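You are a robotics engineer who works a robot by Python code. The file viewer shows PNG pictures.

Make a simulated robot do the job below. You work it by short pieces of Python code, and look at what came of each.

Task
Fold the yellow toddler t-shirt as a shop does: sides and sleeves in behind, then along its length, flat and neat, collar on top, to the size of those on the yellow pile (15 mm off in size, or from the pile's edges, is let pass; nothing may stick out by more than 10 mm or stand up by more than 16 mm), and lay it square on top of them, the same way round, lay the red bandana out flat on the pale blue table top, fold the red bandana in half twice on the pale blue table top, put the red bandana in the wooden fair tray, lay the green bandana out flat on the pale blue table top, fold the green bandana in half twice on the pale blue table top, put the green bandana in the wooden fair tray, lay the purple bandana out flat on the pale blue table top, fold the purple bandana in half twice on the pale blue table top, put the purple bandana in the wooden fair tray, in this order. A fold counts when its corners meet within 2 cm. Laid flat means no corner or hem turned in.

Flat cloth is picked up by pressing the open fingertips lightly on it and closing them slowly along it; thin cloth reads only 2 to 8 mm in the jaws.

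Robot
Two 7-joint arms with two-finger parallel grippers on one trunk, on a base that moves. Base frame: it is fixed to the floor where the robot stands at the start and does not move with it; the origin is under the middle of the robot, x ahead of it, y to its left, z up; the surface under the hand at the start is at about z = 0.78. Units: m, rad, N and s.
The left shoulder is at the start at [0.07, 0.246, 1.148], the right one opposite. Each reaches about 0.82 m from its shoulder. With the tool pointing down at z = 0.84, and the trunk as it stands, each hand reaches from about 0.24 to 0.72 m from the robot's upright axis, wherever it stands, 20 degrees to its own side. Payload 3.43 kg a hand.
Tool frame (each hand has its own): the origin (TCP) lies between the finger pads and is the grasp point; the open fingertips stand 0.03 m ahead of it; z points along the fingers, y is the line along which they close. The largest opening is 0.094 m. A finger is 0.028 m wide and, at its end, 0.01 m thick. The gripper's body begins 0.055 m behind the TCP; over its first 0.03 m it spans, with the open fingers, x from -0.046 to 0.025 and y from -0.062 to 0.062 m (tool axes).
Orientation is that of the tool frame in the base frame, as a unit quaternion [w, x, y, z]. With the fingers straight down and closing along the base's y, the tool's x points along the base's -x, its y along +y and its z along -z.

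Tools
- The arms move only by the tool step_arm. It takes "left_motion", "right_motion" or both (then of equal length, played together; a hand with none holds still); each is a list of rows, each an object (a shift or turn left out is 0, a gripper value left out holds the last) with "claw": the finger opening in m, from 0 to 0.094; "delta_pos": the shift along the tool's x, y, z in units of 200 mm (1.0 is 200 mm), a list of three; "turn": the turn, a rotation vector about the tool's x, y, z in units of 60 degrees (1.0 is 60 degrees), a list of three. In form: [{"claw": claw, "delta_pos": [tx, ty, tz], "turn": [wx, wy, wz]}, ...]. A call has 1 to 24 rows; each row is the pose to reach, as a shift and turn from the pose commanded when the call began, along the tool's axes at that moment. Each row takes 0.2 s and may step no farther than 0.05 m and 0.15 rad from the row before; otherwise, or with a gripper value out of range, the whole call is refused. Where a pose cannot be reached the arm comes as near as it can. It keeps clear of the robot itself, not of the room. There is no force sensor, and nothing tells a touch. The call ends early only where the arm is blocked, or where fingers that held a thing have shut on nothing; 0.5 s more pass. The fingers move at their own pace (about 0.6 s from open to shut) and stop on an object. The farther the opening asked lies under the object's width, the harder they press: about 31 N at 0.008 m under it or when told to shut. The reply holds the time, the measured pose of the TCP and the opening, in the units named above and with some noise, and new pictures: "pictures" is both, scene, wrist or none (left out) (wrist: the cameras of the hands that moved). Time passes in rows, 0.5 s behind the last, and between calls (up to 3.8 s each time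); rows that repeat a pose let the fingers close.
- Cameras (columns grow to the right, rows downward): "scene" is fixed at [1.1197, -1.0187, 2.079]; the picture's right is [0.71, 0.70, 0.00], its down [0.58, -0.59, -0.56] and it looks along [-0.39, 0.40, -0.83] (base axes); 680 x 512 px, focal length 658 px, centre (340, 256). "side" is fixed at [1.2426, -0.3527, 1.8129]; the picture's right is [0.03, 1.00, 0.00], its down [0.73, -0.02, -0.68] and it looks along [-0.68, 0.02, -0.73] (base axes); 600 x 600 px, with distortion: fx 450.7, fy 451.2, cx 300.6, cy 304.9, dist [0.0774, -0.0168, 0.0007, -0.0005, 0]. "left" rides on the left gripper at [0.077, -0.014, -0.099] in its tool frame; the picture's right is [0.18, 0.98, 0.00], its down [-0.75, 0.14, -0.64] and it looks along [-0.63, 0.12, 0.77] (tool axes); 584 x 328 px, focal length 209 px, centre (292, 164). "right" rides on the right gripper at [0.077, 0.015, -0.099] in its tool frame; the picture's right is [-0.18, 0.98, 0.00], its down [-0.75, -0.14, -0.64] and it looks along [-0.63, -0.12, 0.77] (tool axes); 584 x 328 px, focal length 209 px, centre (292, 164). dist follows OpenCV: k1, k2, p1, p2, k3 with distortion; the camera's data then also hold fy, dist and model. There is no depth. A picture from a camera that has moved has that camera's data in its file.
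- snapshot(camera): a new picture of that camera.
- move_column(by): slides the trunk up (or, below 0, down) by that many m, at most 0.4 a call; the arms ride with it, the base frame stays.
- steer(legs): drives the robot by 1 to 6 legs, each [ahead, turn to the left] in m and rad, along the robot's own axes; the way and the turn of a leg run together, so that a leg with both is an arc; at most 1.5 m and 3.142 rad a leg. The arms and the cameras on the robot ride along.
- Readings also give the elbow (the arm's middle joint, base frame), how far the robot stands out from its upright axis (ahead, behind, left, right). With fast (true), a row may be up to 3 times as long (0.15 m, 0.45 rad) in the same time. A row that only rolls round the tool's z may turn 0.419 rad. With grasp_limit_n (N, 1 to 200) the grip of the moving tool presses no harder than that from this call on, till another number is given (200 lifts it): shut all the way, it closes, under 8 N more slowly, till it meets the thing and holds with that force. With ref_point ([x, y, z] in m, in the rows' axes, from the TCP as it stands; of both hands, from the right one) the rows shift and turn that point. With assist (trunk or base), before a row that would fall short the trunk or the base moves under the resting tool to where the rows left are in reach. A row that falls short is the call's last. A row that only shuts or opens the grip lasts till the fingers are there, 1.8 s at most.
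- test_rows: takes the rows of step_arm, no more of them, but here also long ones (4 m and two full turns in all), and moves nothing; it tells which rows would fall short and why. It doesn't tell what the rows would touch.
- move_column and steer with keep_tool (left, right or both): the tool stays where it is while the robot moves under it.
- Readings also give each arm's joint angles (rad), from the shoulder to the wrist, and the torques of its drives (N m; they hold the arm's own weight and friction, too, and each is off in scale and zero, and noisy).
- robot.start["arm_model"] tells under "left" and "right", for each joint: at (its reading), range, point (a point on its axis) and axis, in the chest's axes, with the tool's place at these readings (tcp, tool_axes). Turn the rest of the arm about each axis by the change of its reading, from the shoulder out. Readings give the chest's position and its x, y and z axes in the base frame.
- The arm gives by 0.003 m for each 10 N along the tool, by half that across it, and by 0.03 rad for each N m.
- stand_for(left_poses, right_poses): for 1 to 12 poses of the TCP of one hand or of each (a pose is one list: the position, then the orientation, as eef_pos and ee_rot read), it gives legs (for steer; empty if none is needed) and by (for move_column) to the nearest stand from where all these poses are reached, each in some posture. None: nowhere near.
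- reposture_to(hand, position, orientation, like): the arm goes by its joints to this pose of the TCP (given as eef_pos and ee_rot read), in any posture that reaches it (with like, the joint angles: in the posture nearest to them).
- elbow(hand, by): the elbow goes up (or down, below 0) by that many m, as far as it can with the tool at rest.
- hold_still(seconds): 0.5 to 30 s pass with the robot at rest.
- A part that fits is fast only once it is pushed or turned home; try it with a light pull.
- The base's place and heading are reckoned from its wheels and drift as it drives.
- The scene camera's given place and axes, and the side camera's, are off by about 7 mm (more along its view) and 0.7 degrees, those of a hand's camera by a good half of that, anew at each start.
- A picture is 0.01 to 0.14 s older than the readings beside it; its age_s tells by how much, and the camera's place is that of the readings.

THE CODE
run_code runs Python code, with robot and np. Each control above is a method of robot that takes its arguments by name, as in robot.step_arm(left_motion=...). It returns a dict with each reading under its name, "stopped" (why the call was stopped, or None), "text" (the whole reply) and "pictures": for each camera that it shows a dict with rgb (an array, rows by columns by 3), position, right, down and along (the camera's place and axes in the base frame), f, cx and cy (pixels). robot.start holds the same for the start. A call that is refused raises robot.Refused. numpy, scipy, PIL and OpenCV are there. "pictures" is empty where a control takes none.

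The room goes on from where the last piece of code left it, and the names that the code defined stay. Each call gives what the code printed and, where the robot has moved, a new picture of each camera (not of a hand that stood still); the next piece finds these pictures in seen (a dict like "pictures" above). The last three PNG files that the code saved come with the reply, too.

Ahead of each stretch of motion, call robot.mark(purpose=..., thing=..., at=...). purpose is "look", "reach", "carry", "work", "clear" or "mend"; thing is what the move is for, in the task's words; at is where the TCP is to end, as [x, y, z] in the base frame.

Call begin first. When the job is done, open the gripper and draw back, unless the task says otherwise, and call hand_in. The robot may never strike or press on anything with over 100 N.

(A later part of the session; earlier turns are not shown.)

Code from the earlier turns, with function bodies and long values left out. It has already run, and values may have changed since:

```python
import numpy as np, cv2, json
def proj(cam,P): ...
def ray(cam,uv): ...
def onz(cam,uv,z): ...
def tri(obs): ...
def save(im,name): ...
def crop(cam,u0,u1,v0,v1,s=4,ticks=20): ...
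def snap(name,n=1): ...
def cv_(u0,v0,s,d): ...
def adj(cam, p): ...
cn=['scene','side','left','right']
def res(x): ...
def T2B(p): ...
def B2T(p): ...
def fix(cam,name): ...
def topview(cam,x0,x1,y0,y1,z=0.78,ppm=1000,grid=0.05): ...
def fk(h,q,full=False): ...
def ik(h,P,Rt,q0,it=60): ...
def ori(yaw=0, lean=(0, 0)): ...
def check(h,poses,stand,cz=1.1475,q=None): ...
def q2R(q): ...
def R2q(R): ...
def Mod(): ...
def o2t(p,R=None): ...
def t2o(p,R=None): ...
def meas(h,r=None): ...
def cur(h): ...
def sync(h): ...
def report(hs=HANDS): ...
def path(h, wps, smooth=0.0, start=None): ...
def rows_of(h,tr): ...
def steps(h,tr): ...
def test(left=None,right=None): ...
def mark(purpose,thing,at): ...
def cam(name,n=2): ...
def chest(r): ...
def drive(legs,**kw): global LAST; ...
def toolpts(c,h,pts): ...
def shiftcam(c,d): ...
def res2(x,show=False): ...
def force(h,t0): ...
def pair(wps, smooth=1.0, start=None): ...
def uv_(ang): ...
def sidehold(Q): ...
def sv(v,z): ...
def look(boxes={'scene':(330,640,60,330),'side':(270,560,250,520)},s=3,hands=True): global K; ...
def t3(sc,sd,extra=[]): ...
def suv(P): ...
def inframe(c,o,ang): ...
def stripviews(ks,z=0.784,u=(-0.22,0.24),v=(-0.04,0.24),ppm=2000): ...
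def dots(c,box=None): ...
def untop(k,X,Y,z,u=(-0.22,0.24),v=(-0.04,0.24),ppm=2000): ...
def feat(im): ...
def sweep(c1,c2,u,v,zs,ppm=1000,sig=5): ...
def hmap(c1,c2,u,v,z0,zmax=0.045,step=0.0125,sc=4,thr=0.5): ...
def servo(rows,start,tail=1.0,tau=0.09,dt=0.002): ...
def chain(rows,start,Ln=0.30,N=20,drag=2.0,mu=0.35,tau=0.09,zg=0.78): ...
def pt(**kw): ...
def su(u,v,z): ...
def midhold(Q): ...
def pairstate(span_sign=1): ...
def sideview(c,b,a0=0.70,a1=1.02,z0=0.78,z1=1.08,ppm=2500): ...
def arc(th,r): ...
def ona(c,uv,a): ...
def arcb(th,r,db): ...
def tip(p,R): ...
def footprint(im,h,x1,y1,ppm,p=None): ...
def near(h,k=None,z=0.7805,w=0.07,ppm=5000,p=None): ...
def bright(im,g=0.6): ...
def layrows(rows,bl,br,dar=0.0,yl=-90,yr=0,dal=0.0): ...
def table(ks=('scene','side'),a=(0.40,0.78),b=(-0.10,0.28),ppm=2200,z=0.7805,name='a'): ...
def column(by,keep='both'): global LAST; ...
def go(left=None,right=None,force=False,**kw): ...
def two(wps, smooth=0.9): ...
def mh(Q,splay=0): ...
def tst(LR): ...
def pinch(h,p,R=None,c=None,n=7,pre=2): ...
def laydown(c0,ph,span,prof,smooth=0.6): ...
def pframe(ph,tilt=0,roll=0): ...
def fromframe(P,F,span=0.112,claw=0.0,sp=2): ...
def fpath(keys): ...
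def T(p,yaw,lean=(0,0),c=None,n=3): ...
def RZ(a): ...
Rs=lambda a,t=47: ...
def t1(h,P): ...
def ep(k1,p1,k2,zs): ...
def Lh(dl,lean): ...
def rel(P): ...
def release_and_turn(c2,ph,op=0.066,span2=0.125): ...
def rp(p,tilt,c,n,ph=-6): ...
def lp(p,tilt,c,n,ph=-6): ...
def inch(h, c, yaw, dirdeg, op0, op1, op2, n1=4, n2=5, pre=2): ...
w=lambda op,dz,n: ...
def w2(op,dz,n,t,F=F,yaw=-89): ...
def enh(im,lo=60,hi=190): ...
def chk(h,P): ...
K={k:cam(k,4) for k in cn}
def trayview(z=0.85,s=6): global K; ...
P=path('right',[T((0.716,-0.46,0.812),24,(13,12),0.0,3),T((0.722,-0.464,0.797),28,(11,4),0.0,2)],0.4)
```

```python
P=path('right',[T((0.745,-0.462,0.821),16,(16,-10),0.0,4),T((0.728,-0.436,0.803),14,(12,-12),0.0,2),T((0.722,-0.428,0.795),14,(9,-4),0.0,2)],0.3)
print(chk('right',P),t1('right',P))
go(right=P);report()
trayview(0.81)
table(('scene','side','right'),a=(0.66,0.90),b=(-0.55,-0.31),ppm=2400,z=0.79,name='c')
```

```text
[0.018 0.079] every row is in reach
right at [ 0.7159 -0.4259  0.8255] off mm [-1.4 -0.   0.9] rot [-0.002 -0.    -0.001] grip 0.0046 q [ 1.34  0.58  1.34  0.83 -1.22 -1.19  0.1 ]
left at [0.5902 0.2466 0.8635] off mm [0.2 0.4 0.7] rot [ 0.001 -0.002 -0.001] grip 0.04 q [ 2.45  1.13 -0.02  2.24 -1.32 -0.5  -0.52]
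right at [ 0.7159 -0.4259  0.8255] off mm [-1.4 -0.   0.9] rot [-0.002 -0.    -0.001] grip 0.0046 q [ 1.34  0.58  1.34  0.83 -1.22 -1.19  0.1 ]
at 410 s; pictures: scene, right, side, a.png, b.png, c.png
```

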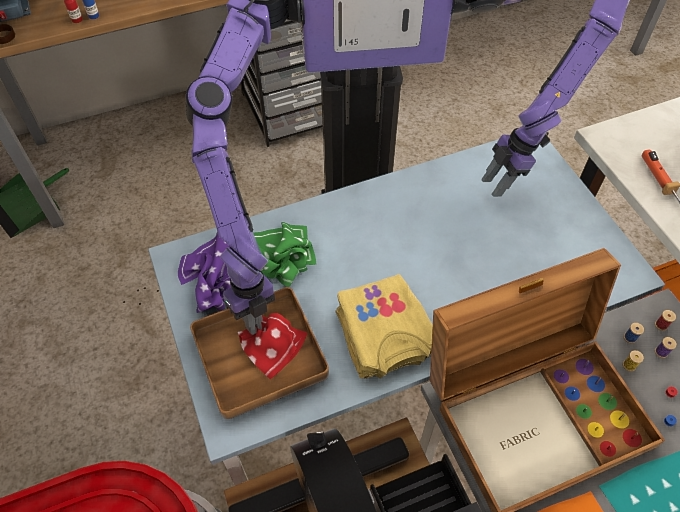

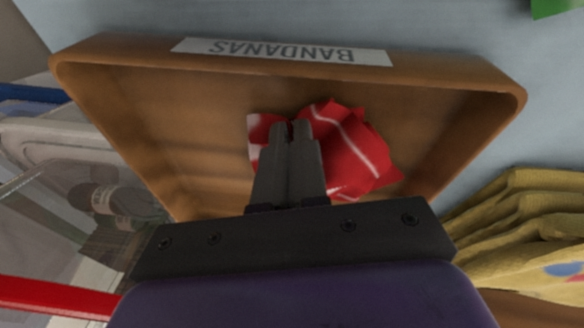

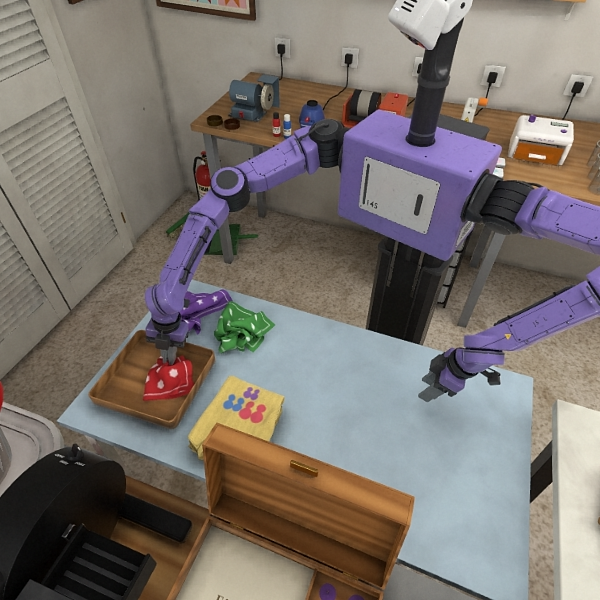

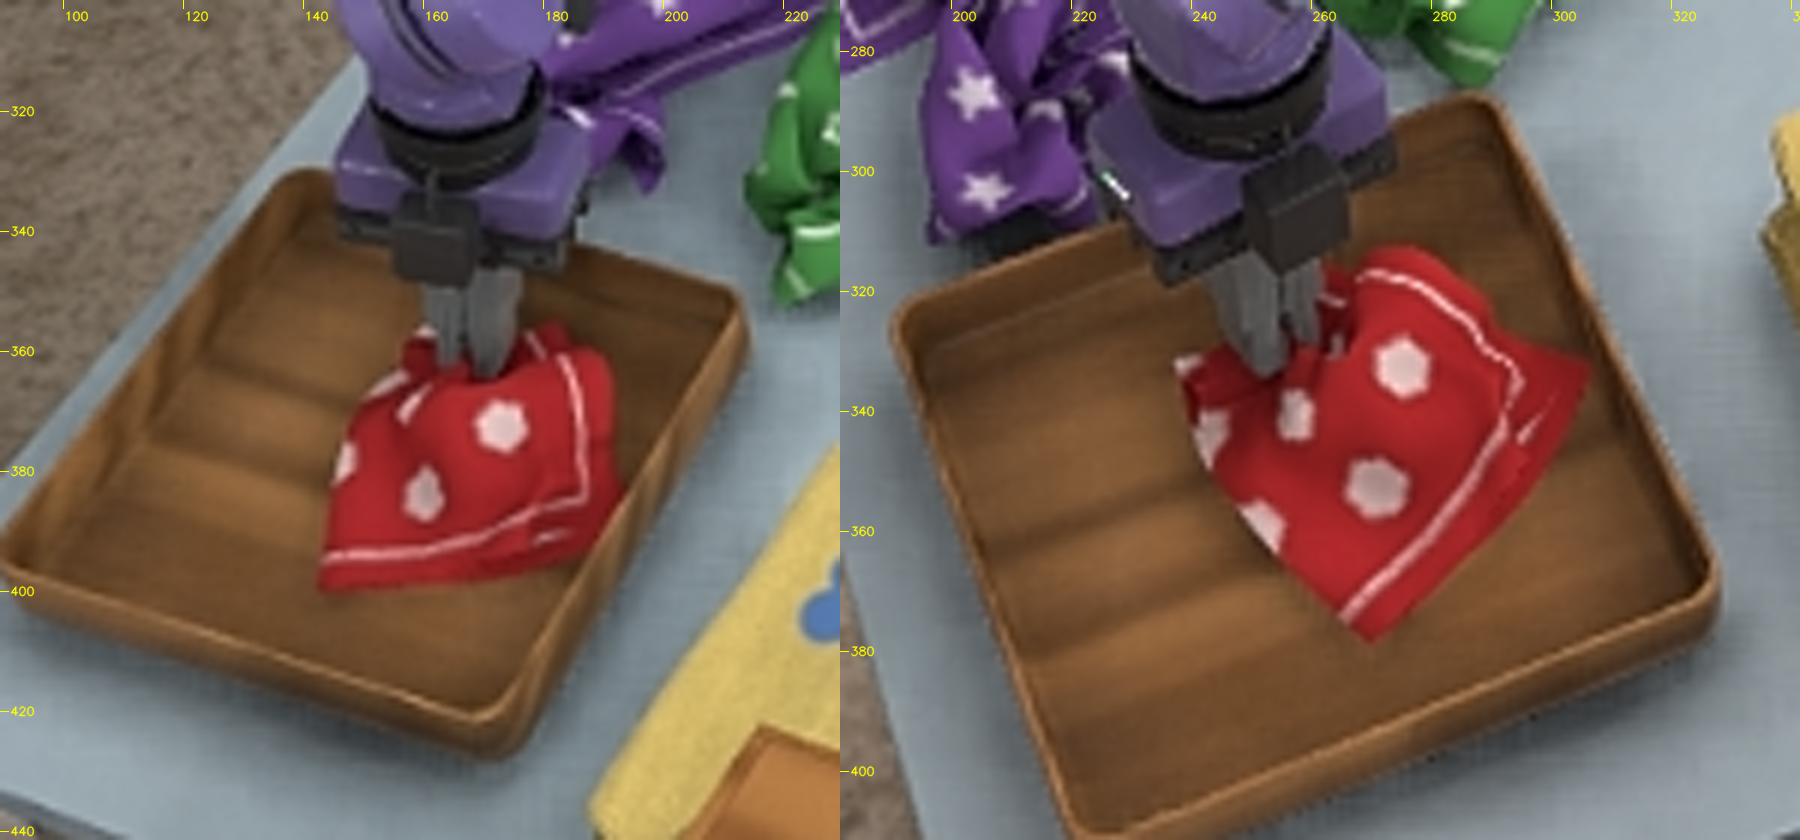

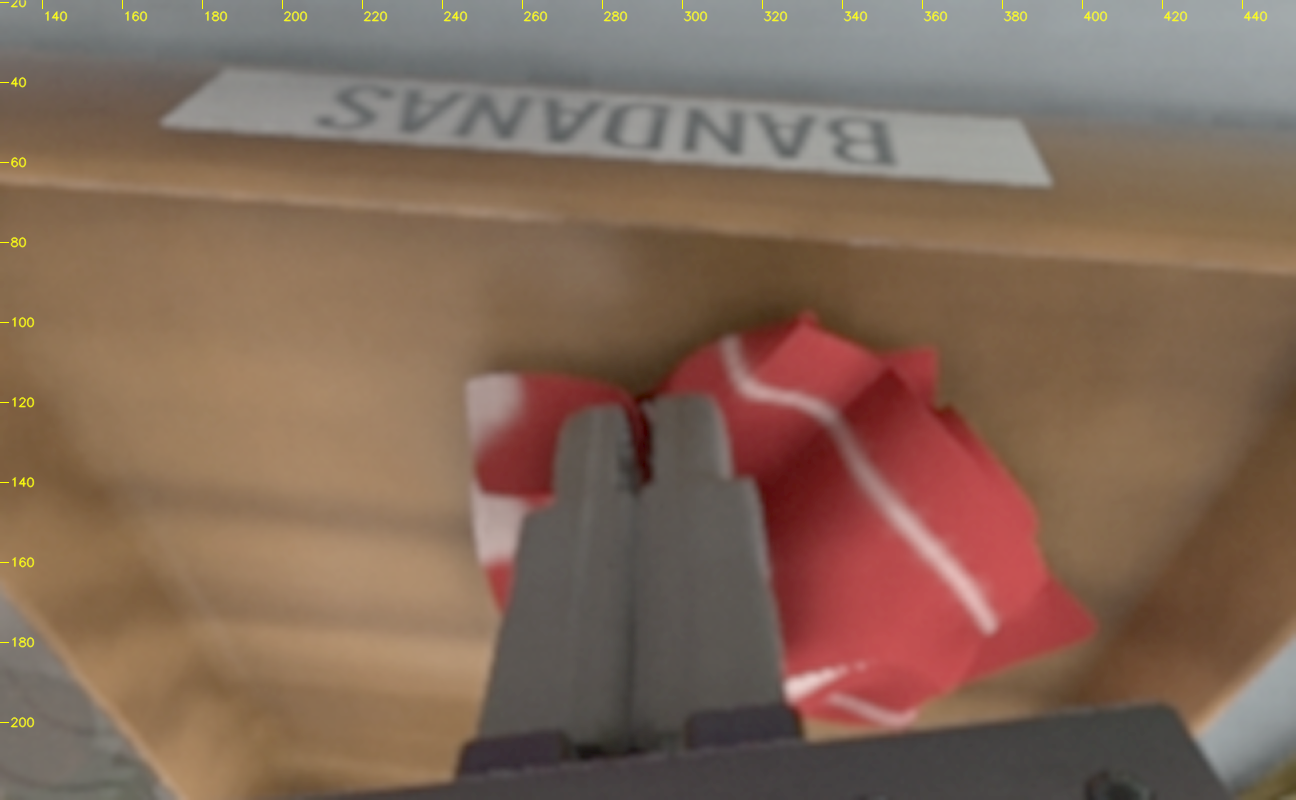

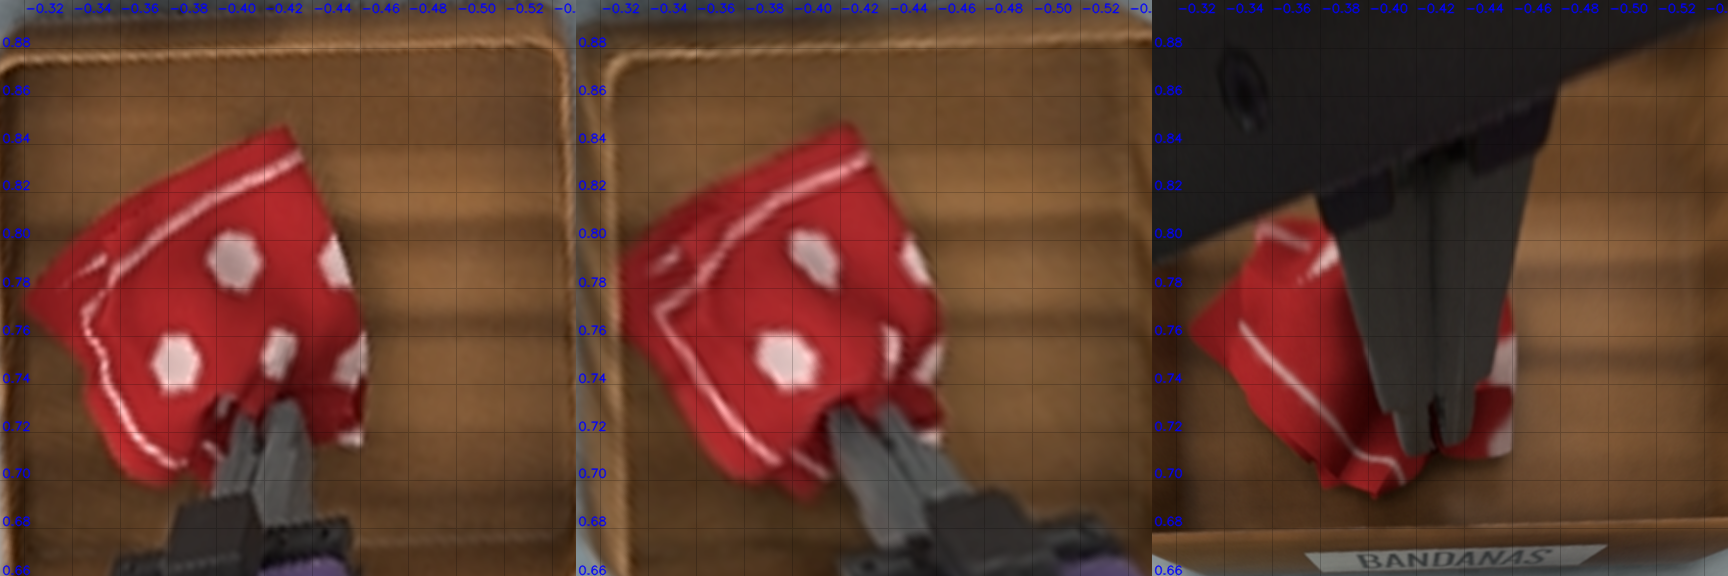

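```python
P=path('right',[T((0.714,-0.462,0.7945),18,(9,0),0.0,4)],0)
go(right=P);report()
trayview(0.81)
table(('scene','side','right'),a=(0.66,0.90),b=(-0.55,-0.31),ppm=2400,z=0.79,name='c')
```

```text
right at [ 0.7069 -0.4622  0.8253] off mm [-2.4 -0.2  1.2] rot [-0.001 -0.001 -0.002] grip 0.0046 q [ 1.28  0.58  1.45  0.67 -1.13 -1.23 -0.17]
left at [0.5902 0.2465 0.8635] off mm [0.2 0.3 0.7] rot [ 0.001 -0.002 -0.001] grip 0.04 q [ 2.44  1.13 -0.02  2.24 -1.33 -0.5  -0.52]
right at [ 0.7069 -0.4622  0.8253] off mm [-2.4 -0.2  1.2] rot [-0.001 -0.001 -0.002] grip 0.0046 q [ 1.28  0.58  1.45  0.67 -1.13 -1.23 -0.17]
at 412 s; pictures: scene, right, side, a.png, b.png, c.png
```

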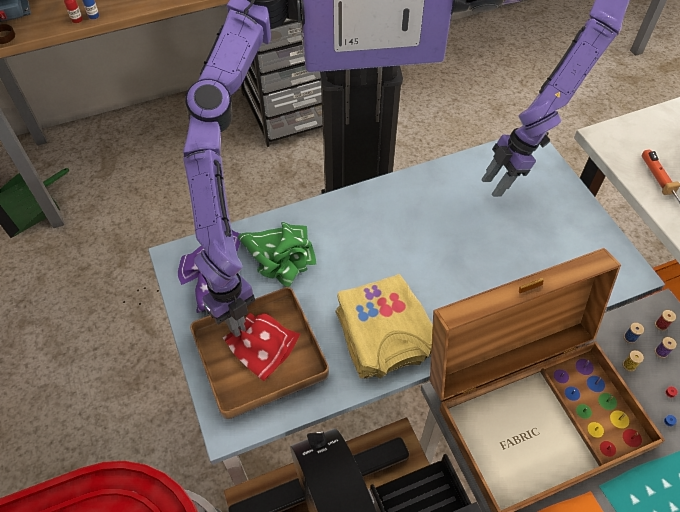

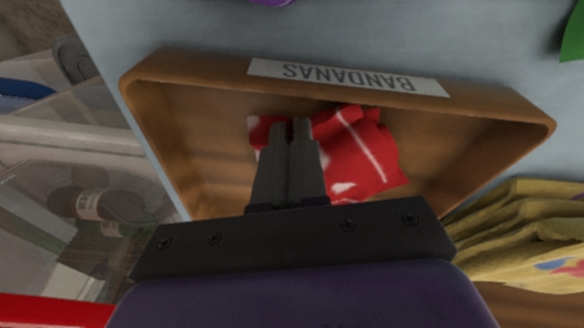

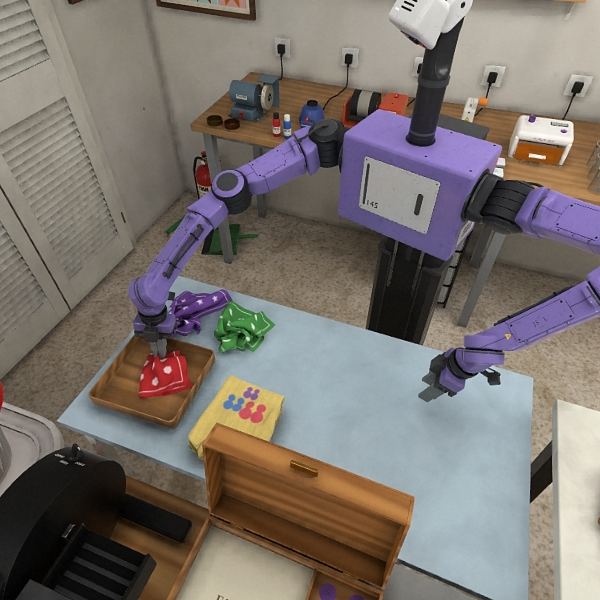

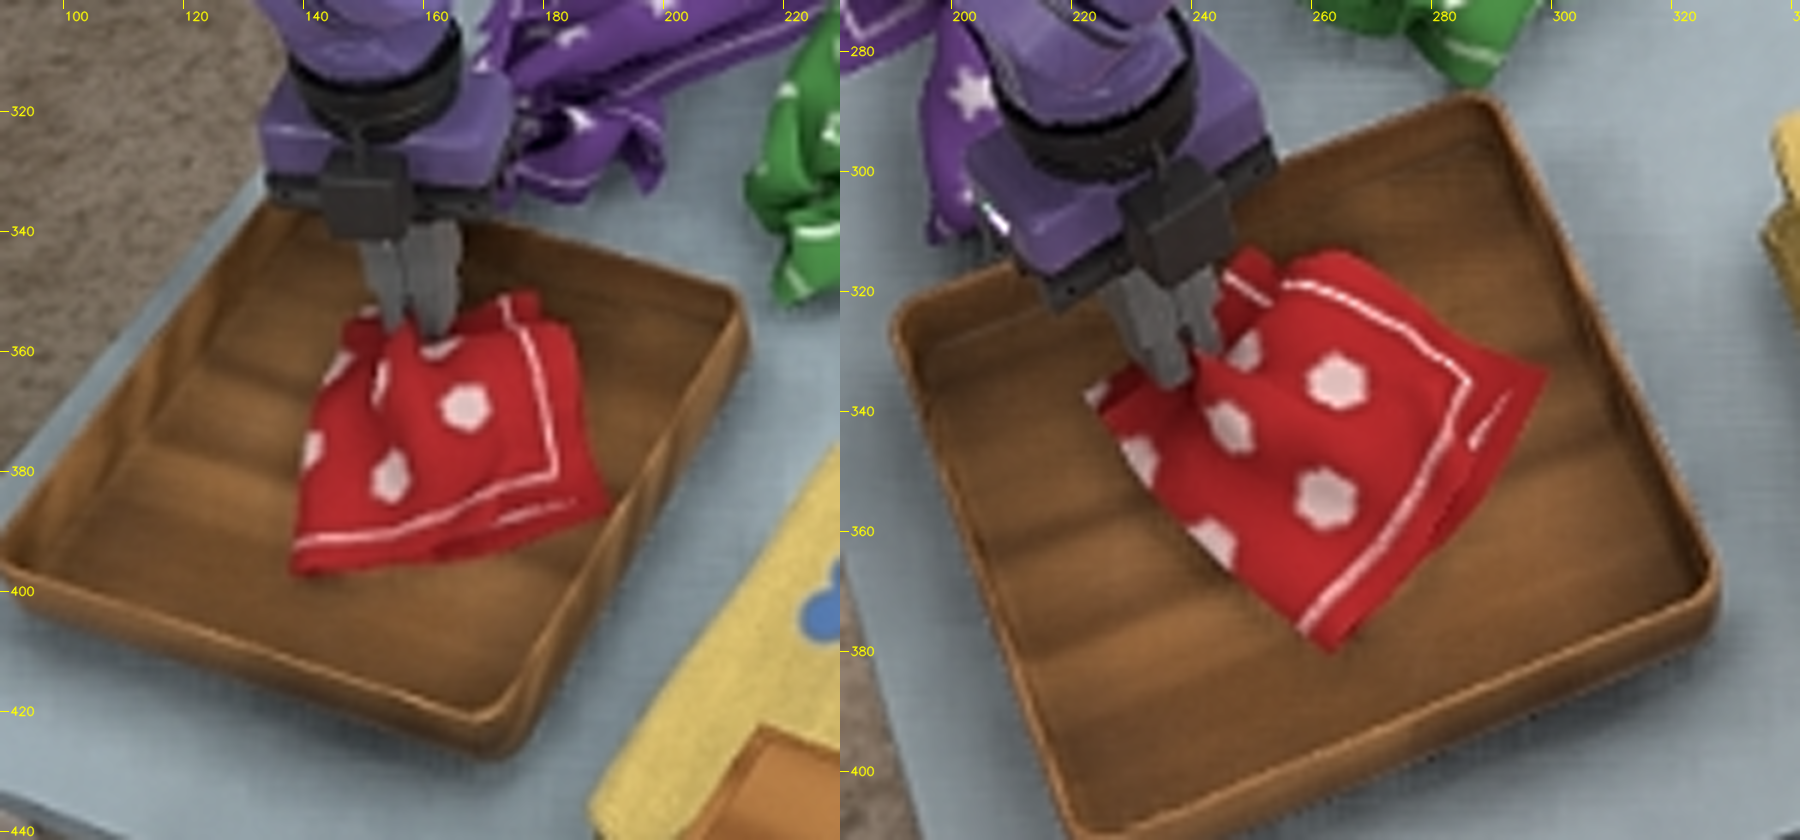

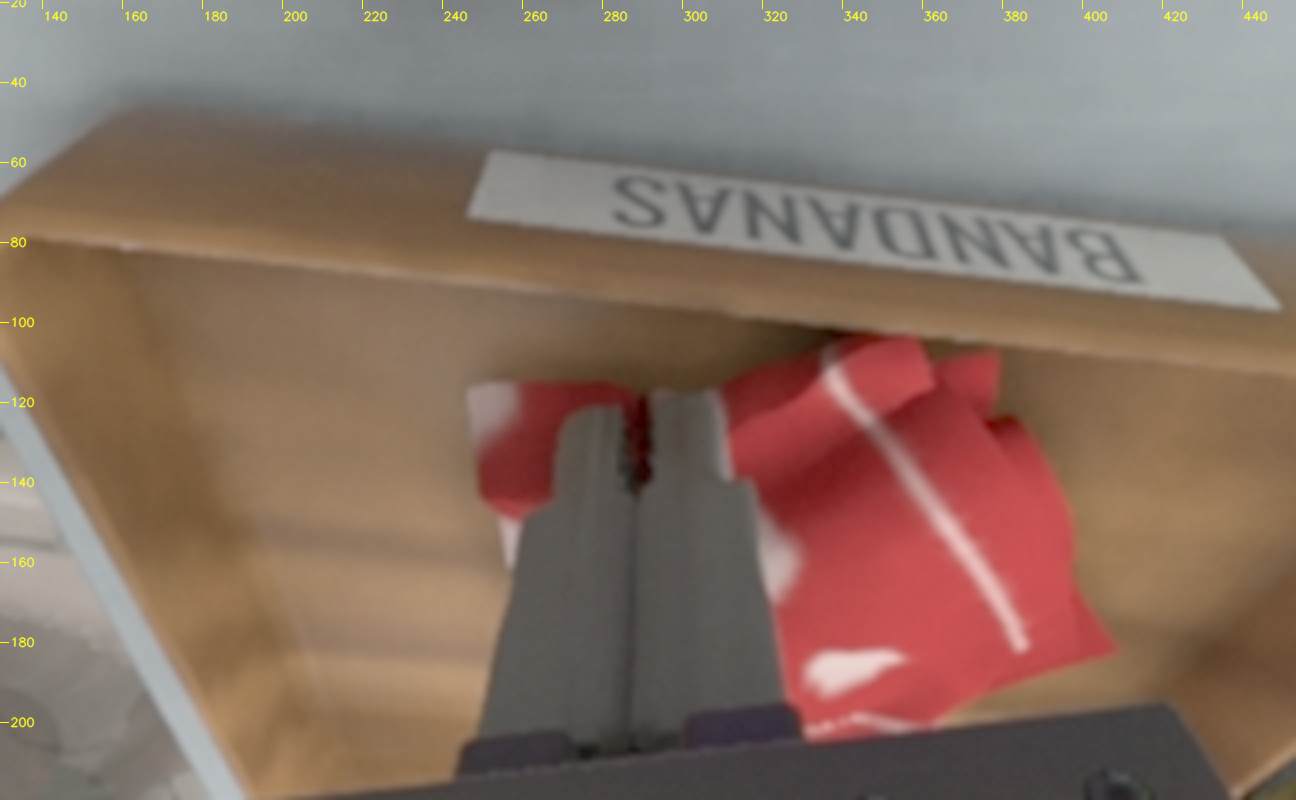

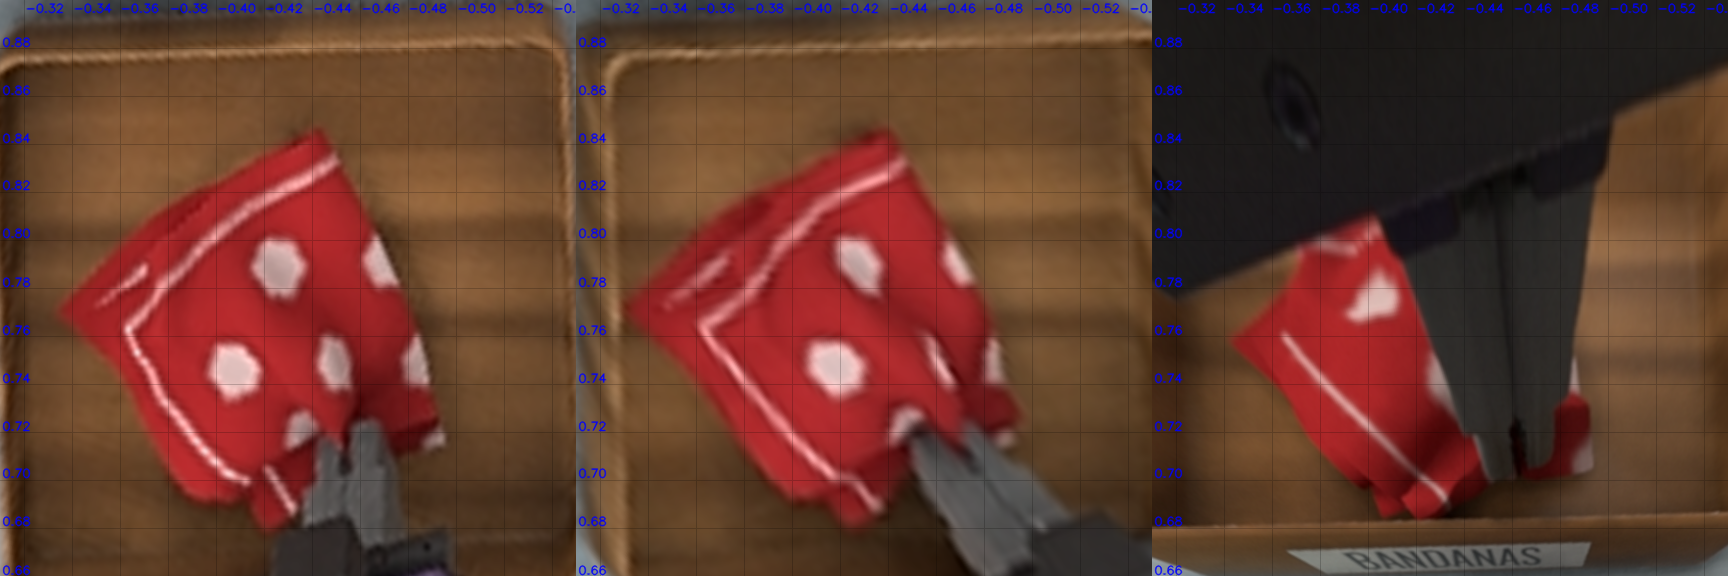

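```python
c=np.array([0.724,-0.46,0.787])
P=path('right',[T(c+[0,0,0.007],20,(8,-3),0.0,2),T(c,20,(8,-3),0.0,2)],0)
print(t1('right',P))
go(right=P);print(meas('right')[0]-cur('right')[0])
```

```text
every row is in reach
right at [ 0.7178 -0.4595  0.8185] off mm [-2.1 -1.   1.8] rot [ 0.003  0.002 -0.001] grip 0.0046 q [ 1.27  0.48  1.43  0.52 -1.14 -1.24 -0.22]
[-0.00205242 -0.00101959  0.00183294]
at 413 s; pictures: scene, right, side
```

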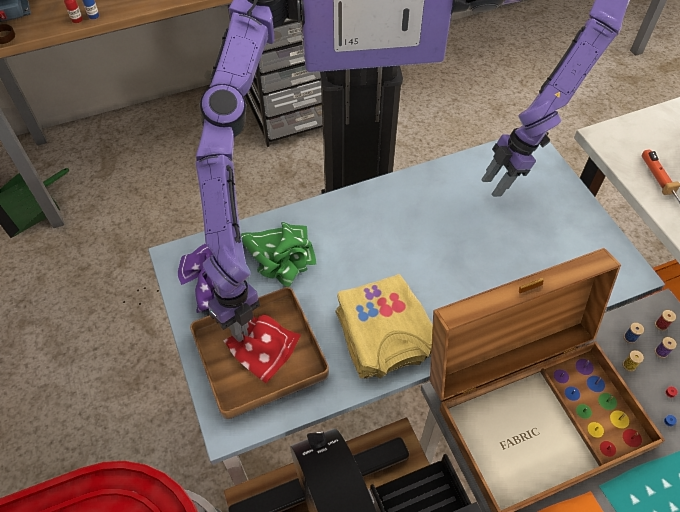

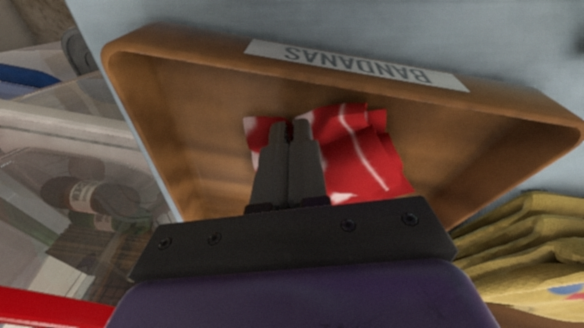

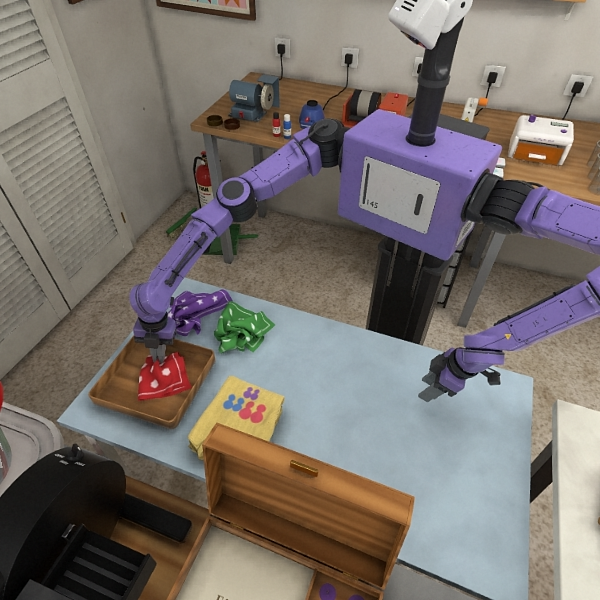

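```python
def ln(yaw,l): return (l*np.cos(np.radians(yaw)),l*np.sin(np.radians(yaw)))
c=np.array([0.724,-0.46,0.7862]);l=ln(20,10)
P=path('right',[T(c,20,l,0.0,2),T(c,20,l,0.058,9),T(c,20,l,0.058,1),T(c+[0,0.002,0.03],20,l,0.058,3),T((0.72,-0.43,0.865),10,(14,0),0.06,3)],0)
print(t1('right',P))
mark('clear','red bandana',P[-1][0]);go(right=P);report()
trayview(0.81)
table(('scene','side','right'),a=(0.66,0.90),b=(-0.55,-0.31),ppm=2400,z=0.79,name='c')
```

```text
every row is in reach
right at [ 0.711  -0.4304  0.8949] off mm [-1.7 -0.4  0.8] rot [ 0.001 -0.002 -0.006] grip 0.0586 q [ 1.42  0.77  1.41  1.08 -1.22 -1.23  0.22]
left at [0.5902 0.2464 0.8635] off mm [0.2 0.2 0.7] rot [ 0.002 -0.001 -0.001] grip 0.04 q [ 2.45  1.13 -0.02  2.24 -1.32 -0.5  -0.52]
right at [ 0.711  -0.4304  0.8949] off mm [-1.7 -0.4  0.8] rot [ 0.001 -0.002 -0.006] grip 0.0586 q [ 1.42  0.77  1.41  1.08 -1.22 -1.23  0.22]
at 417 s; pictures: scene, right, side, a.png, b.png, c.png
```

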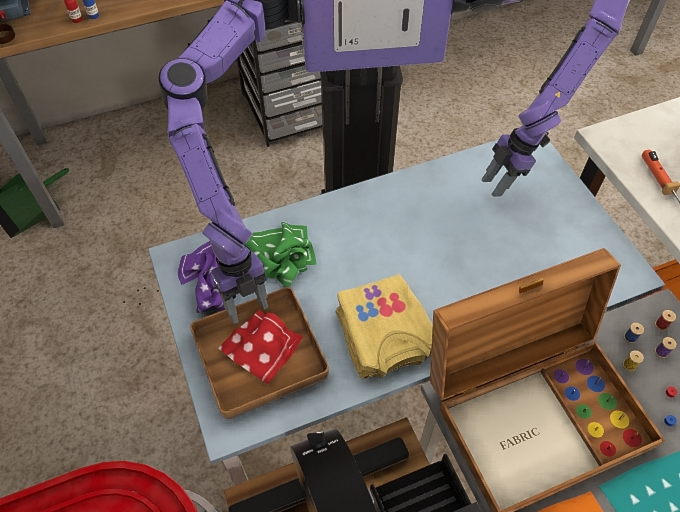

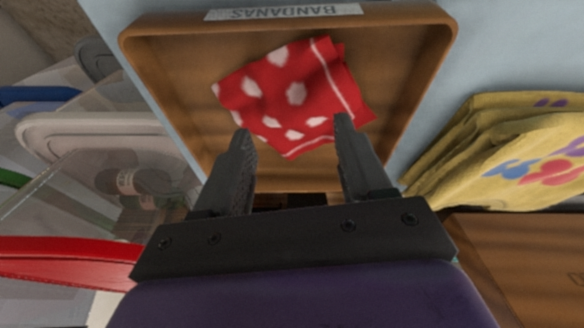

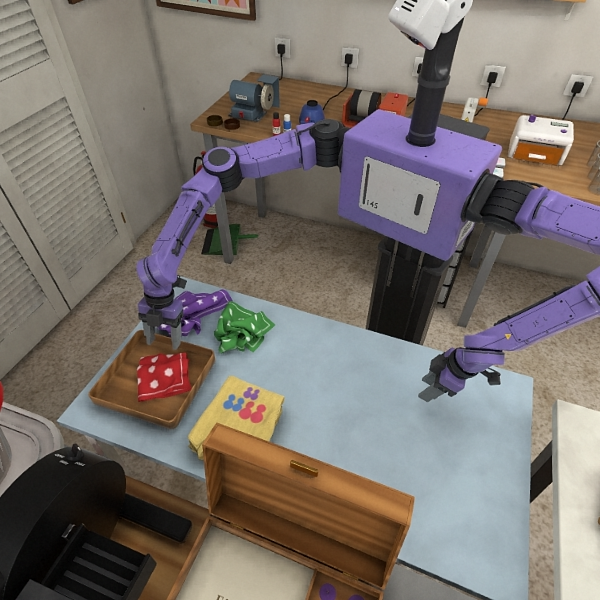

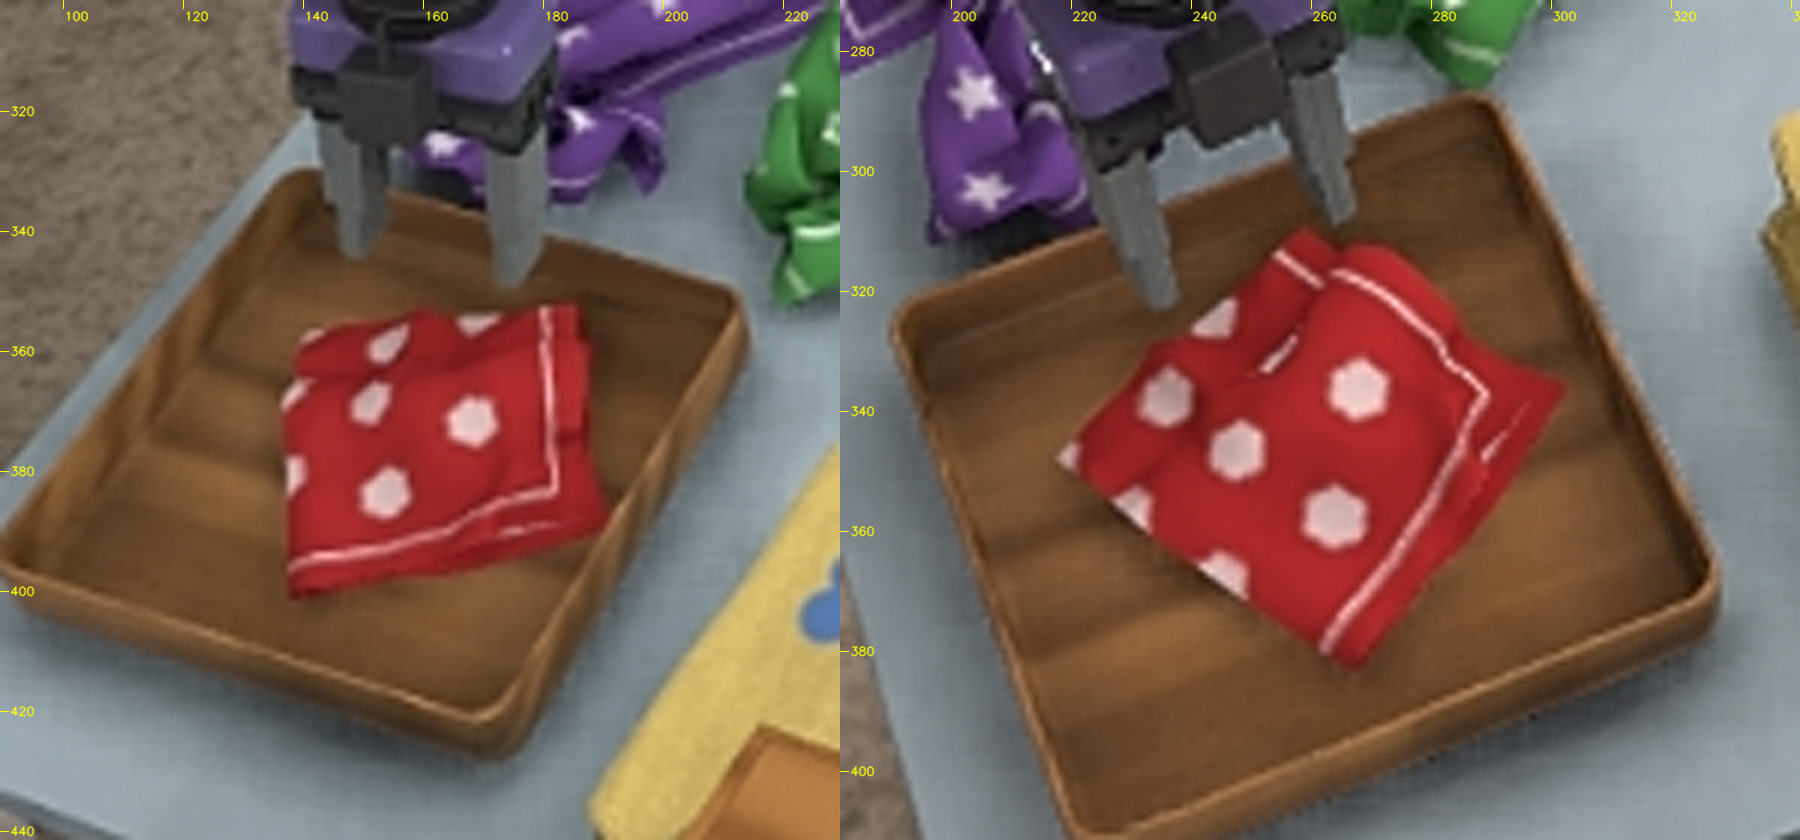

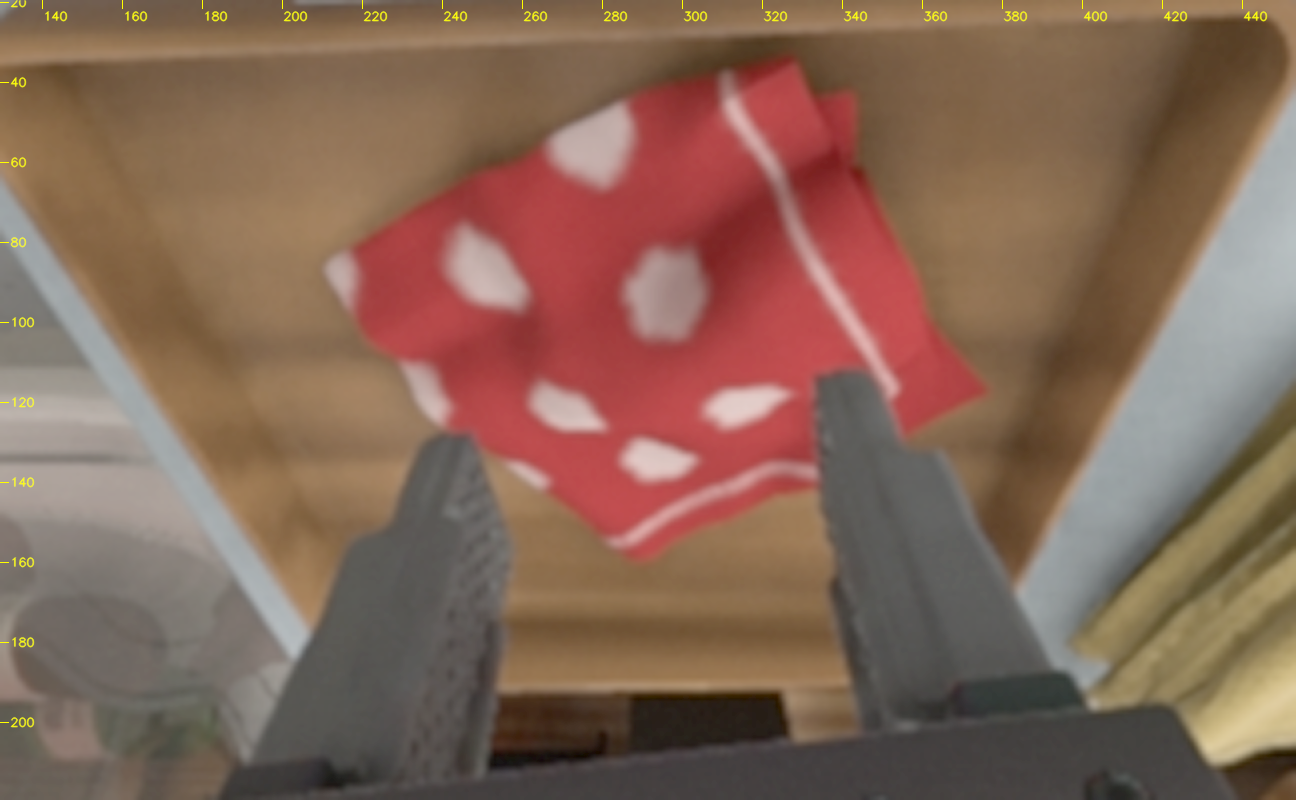

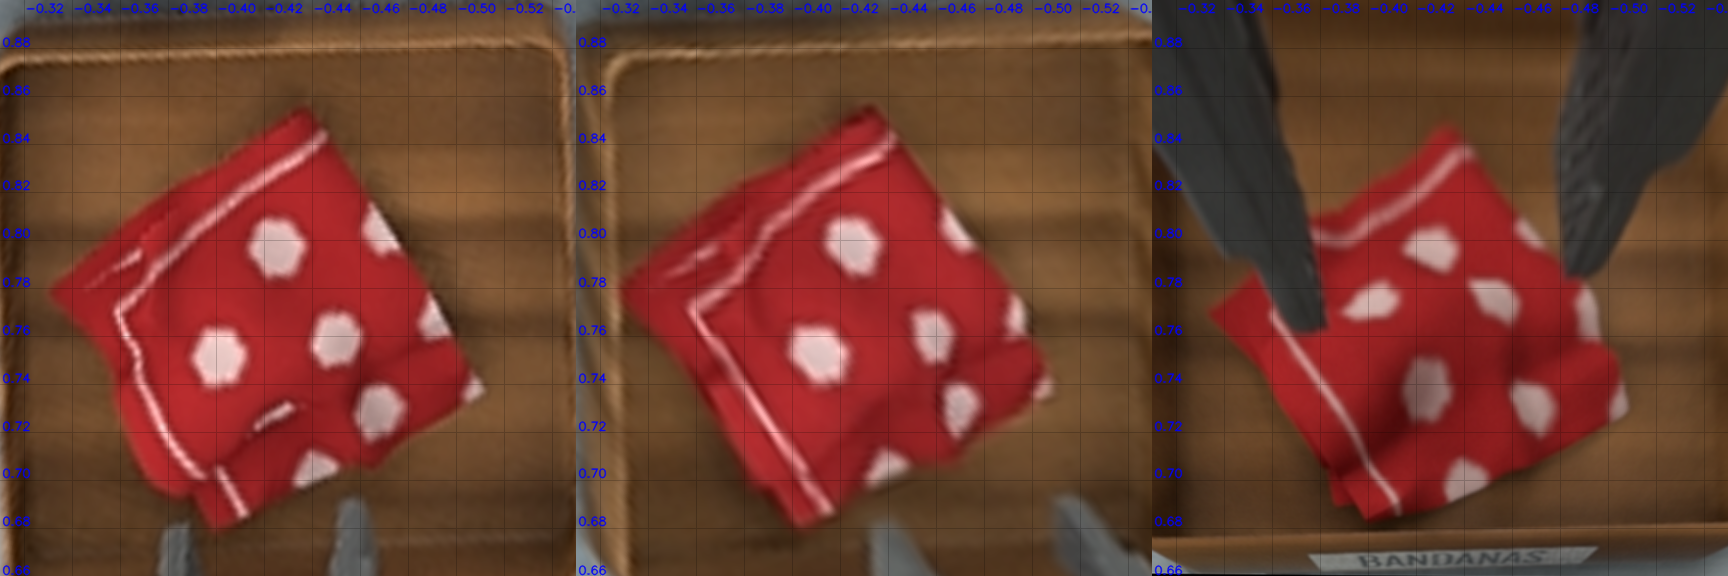

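```python
P=path('right',[T((0.722,-0.40,0.85),-20,(8,-4),0.064,4),T((0.724,-0.388,0.822),-55,ln(-55,4),0.062,5)],0.6)
print(chk('right',P),t1('right',P))
mark('mend','red bandana',P[-1][0]);go(right=P);report()
K={k:cam(k,6) for k in cn}
save(bright(crop(K['right'],150,434,20,200,6)),'b')
save(np.hstack([near('right',z=0.789,w=0.09,ppm=4000),near('right','scene',z=0.789,w=0.09,ppm=4000)]),'a')
```

```text
[0.009 0.132] every row is in reach
right at [ 0.721  -0.3868  0.8533] off mm [-1.8 -0.5  1.4] rot [ 0.003  0.001 -0.006] grip 0.0615 q [ 1.41  0.49  1.28  0.81 -1.08 -1.39  1.42]
left at [0.5901 0.2465 0.8635] off mm [0.1 0.3 0.7] rot [ 0.004 -0.002 -0.001] grip 0.04 q [ 2.45  1.13 -0.02  2.24 -1.32 -0.5  -0.52]
right at [ 0.721  -0.3868  0.8533] off mm [-1.8 -0.5  1.4] rot [ 0.003  0.001 -0.006] grip 0.0615 q [ 1.41  0.49  1.28  0.81 -1.08 -1.39  1.42]
at 420 s; pictures: scene, right, side, b.png, a.png
```

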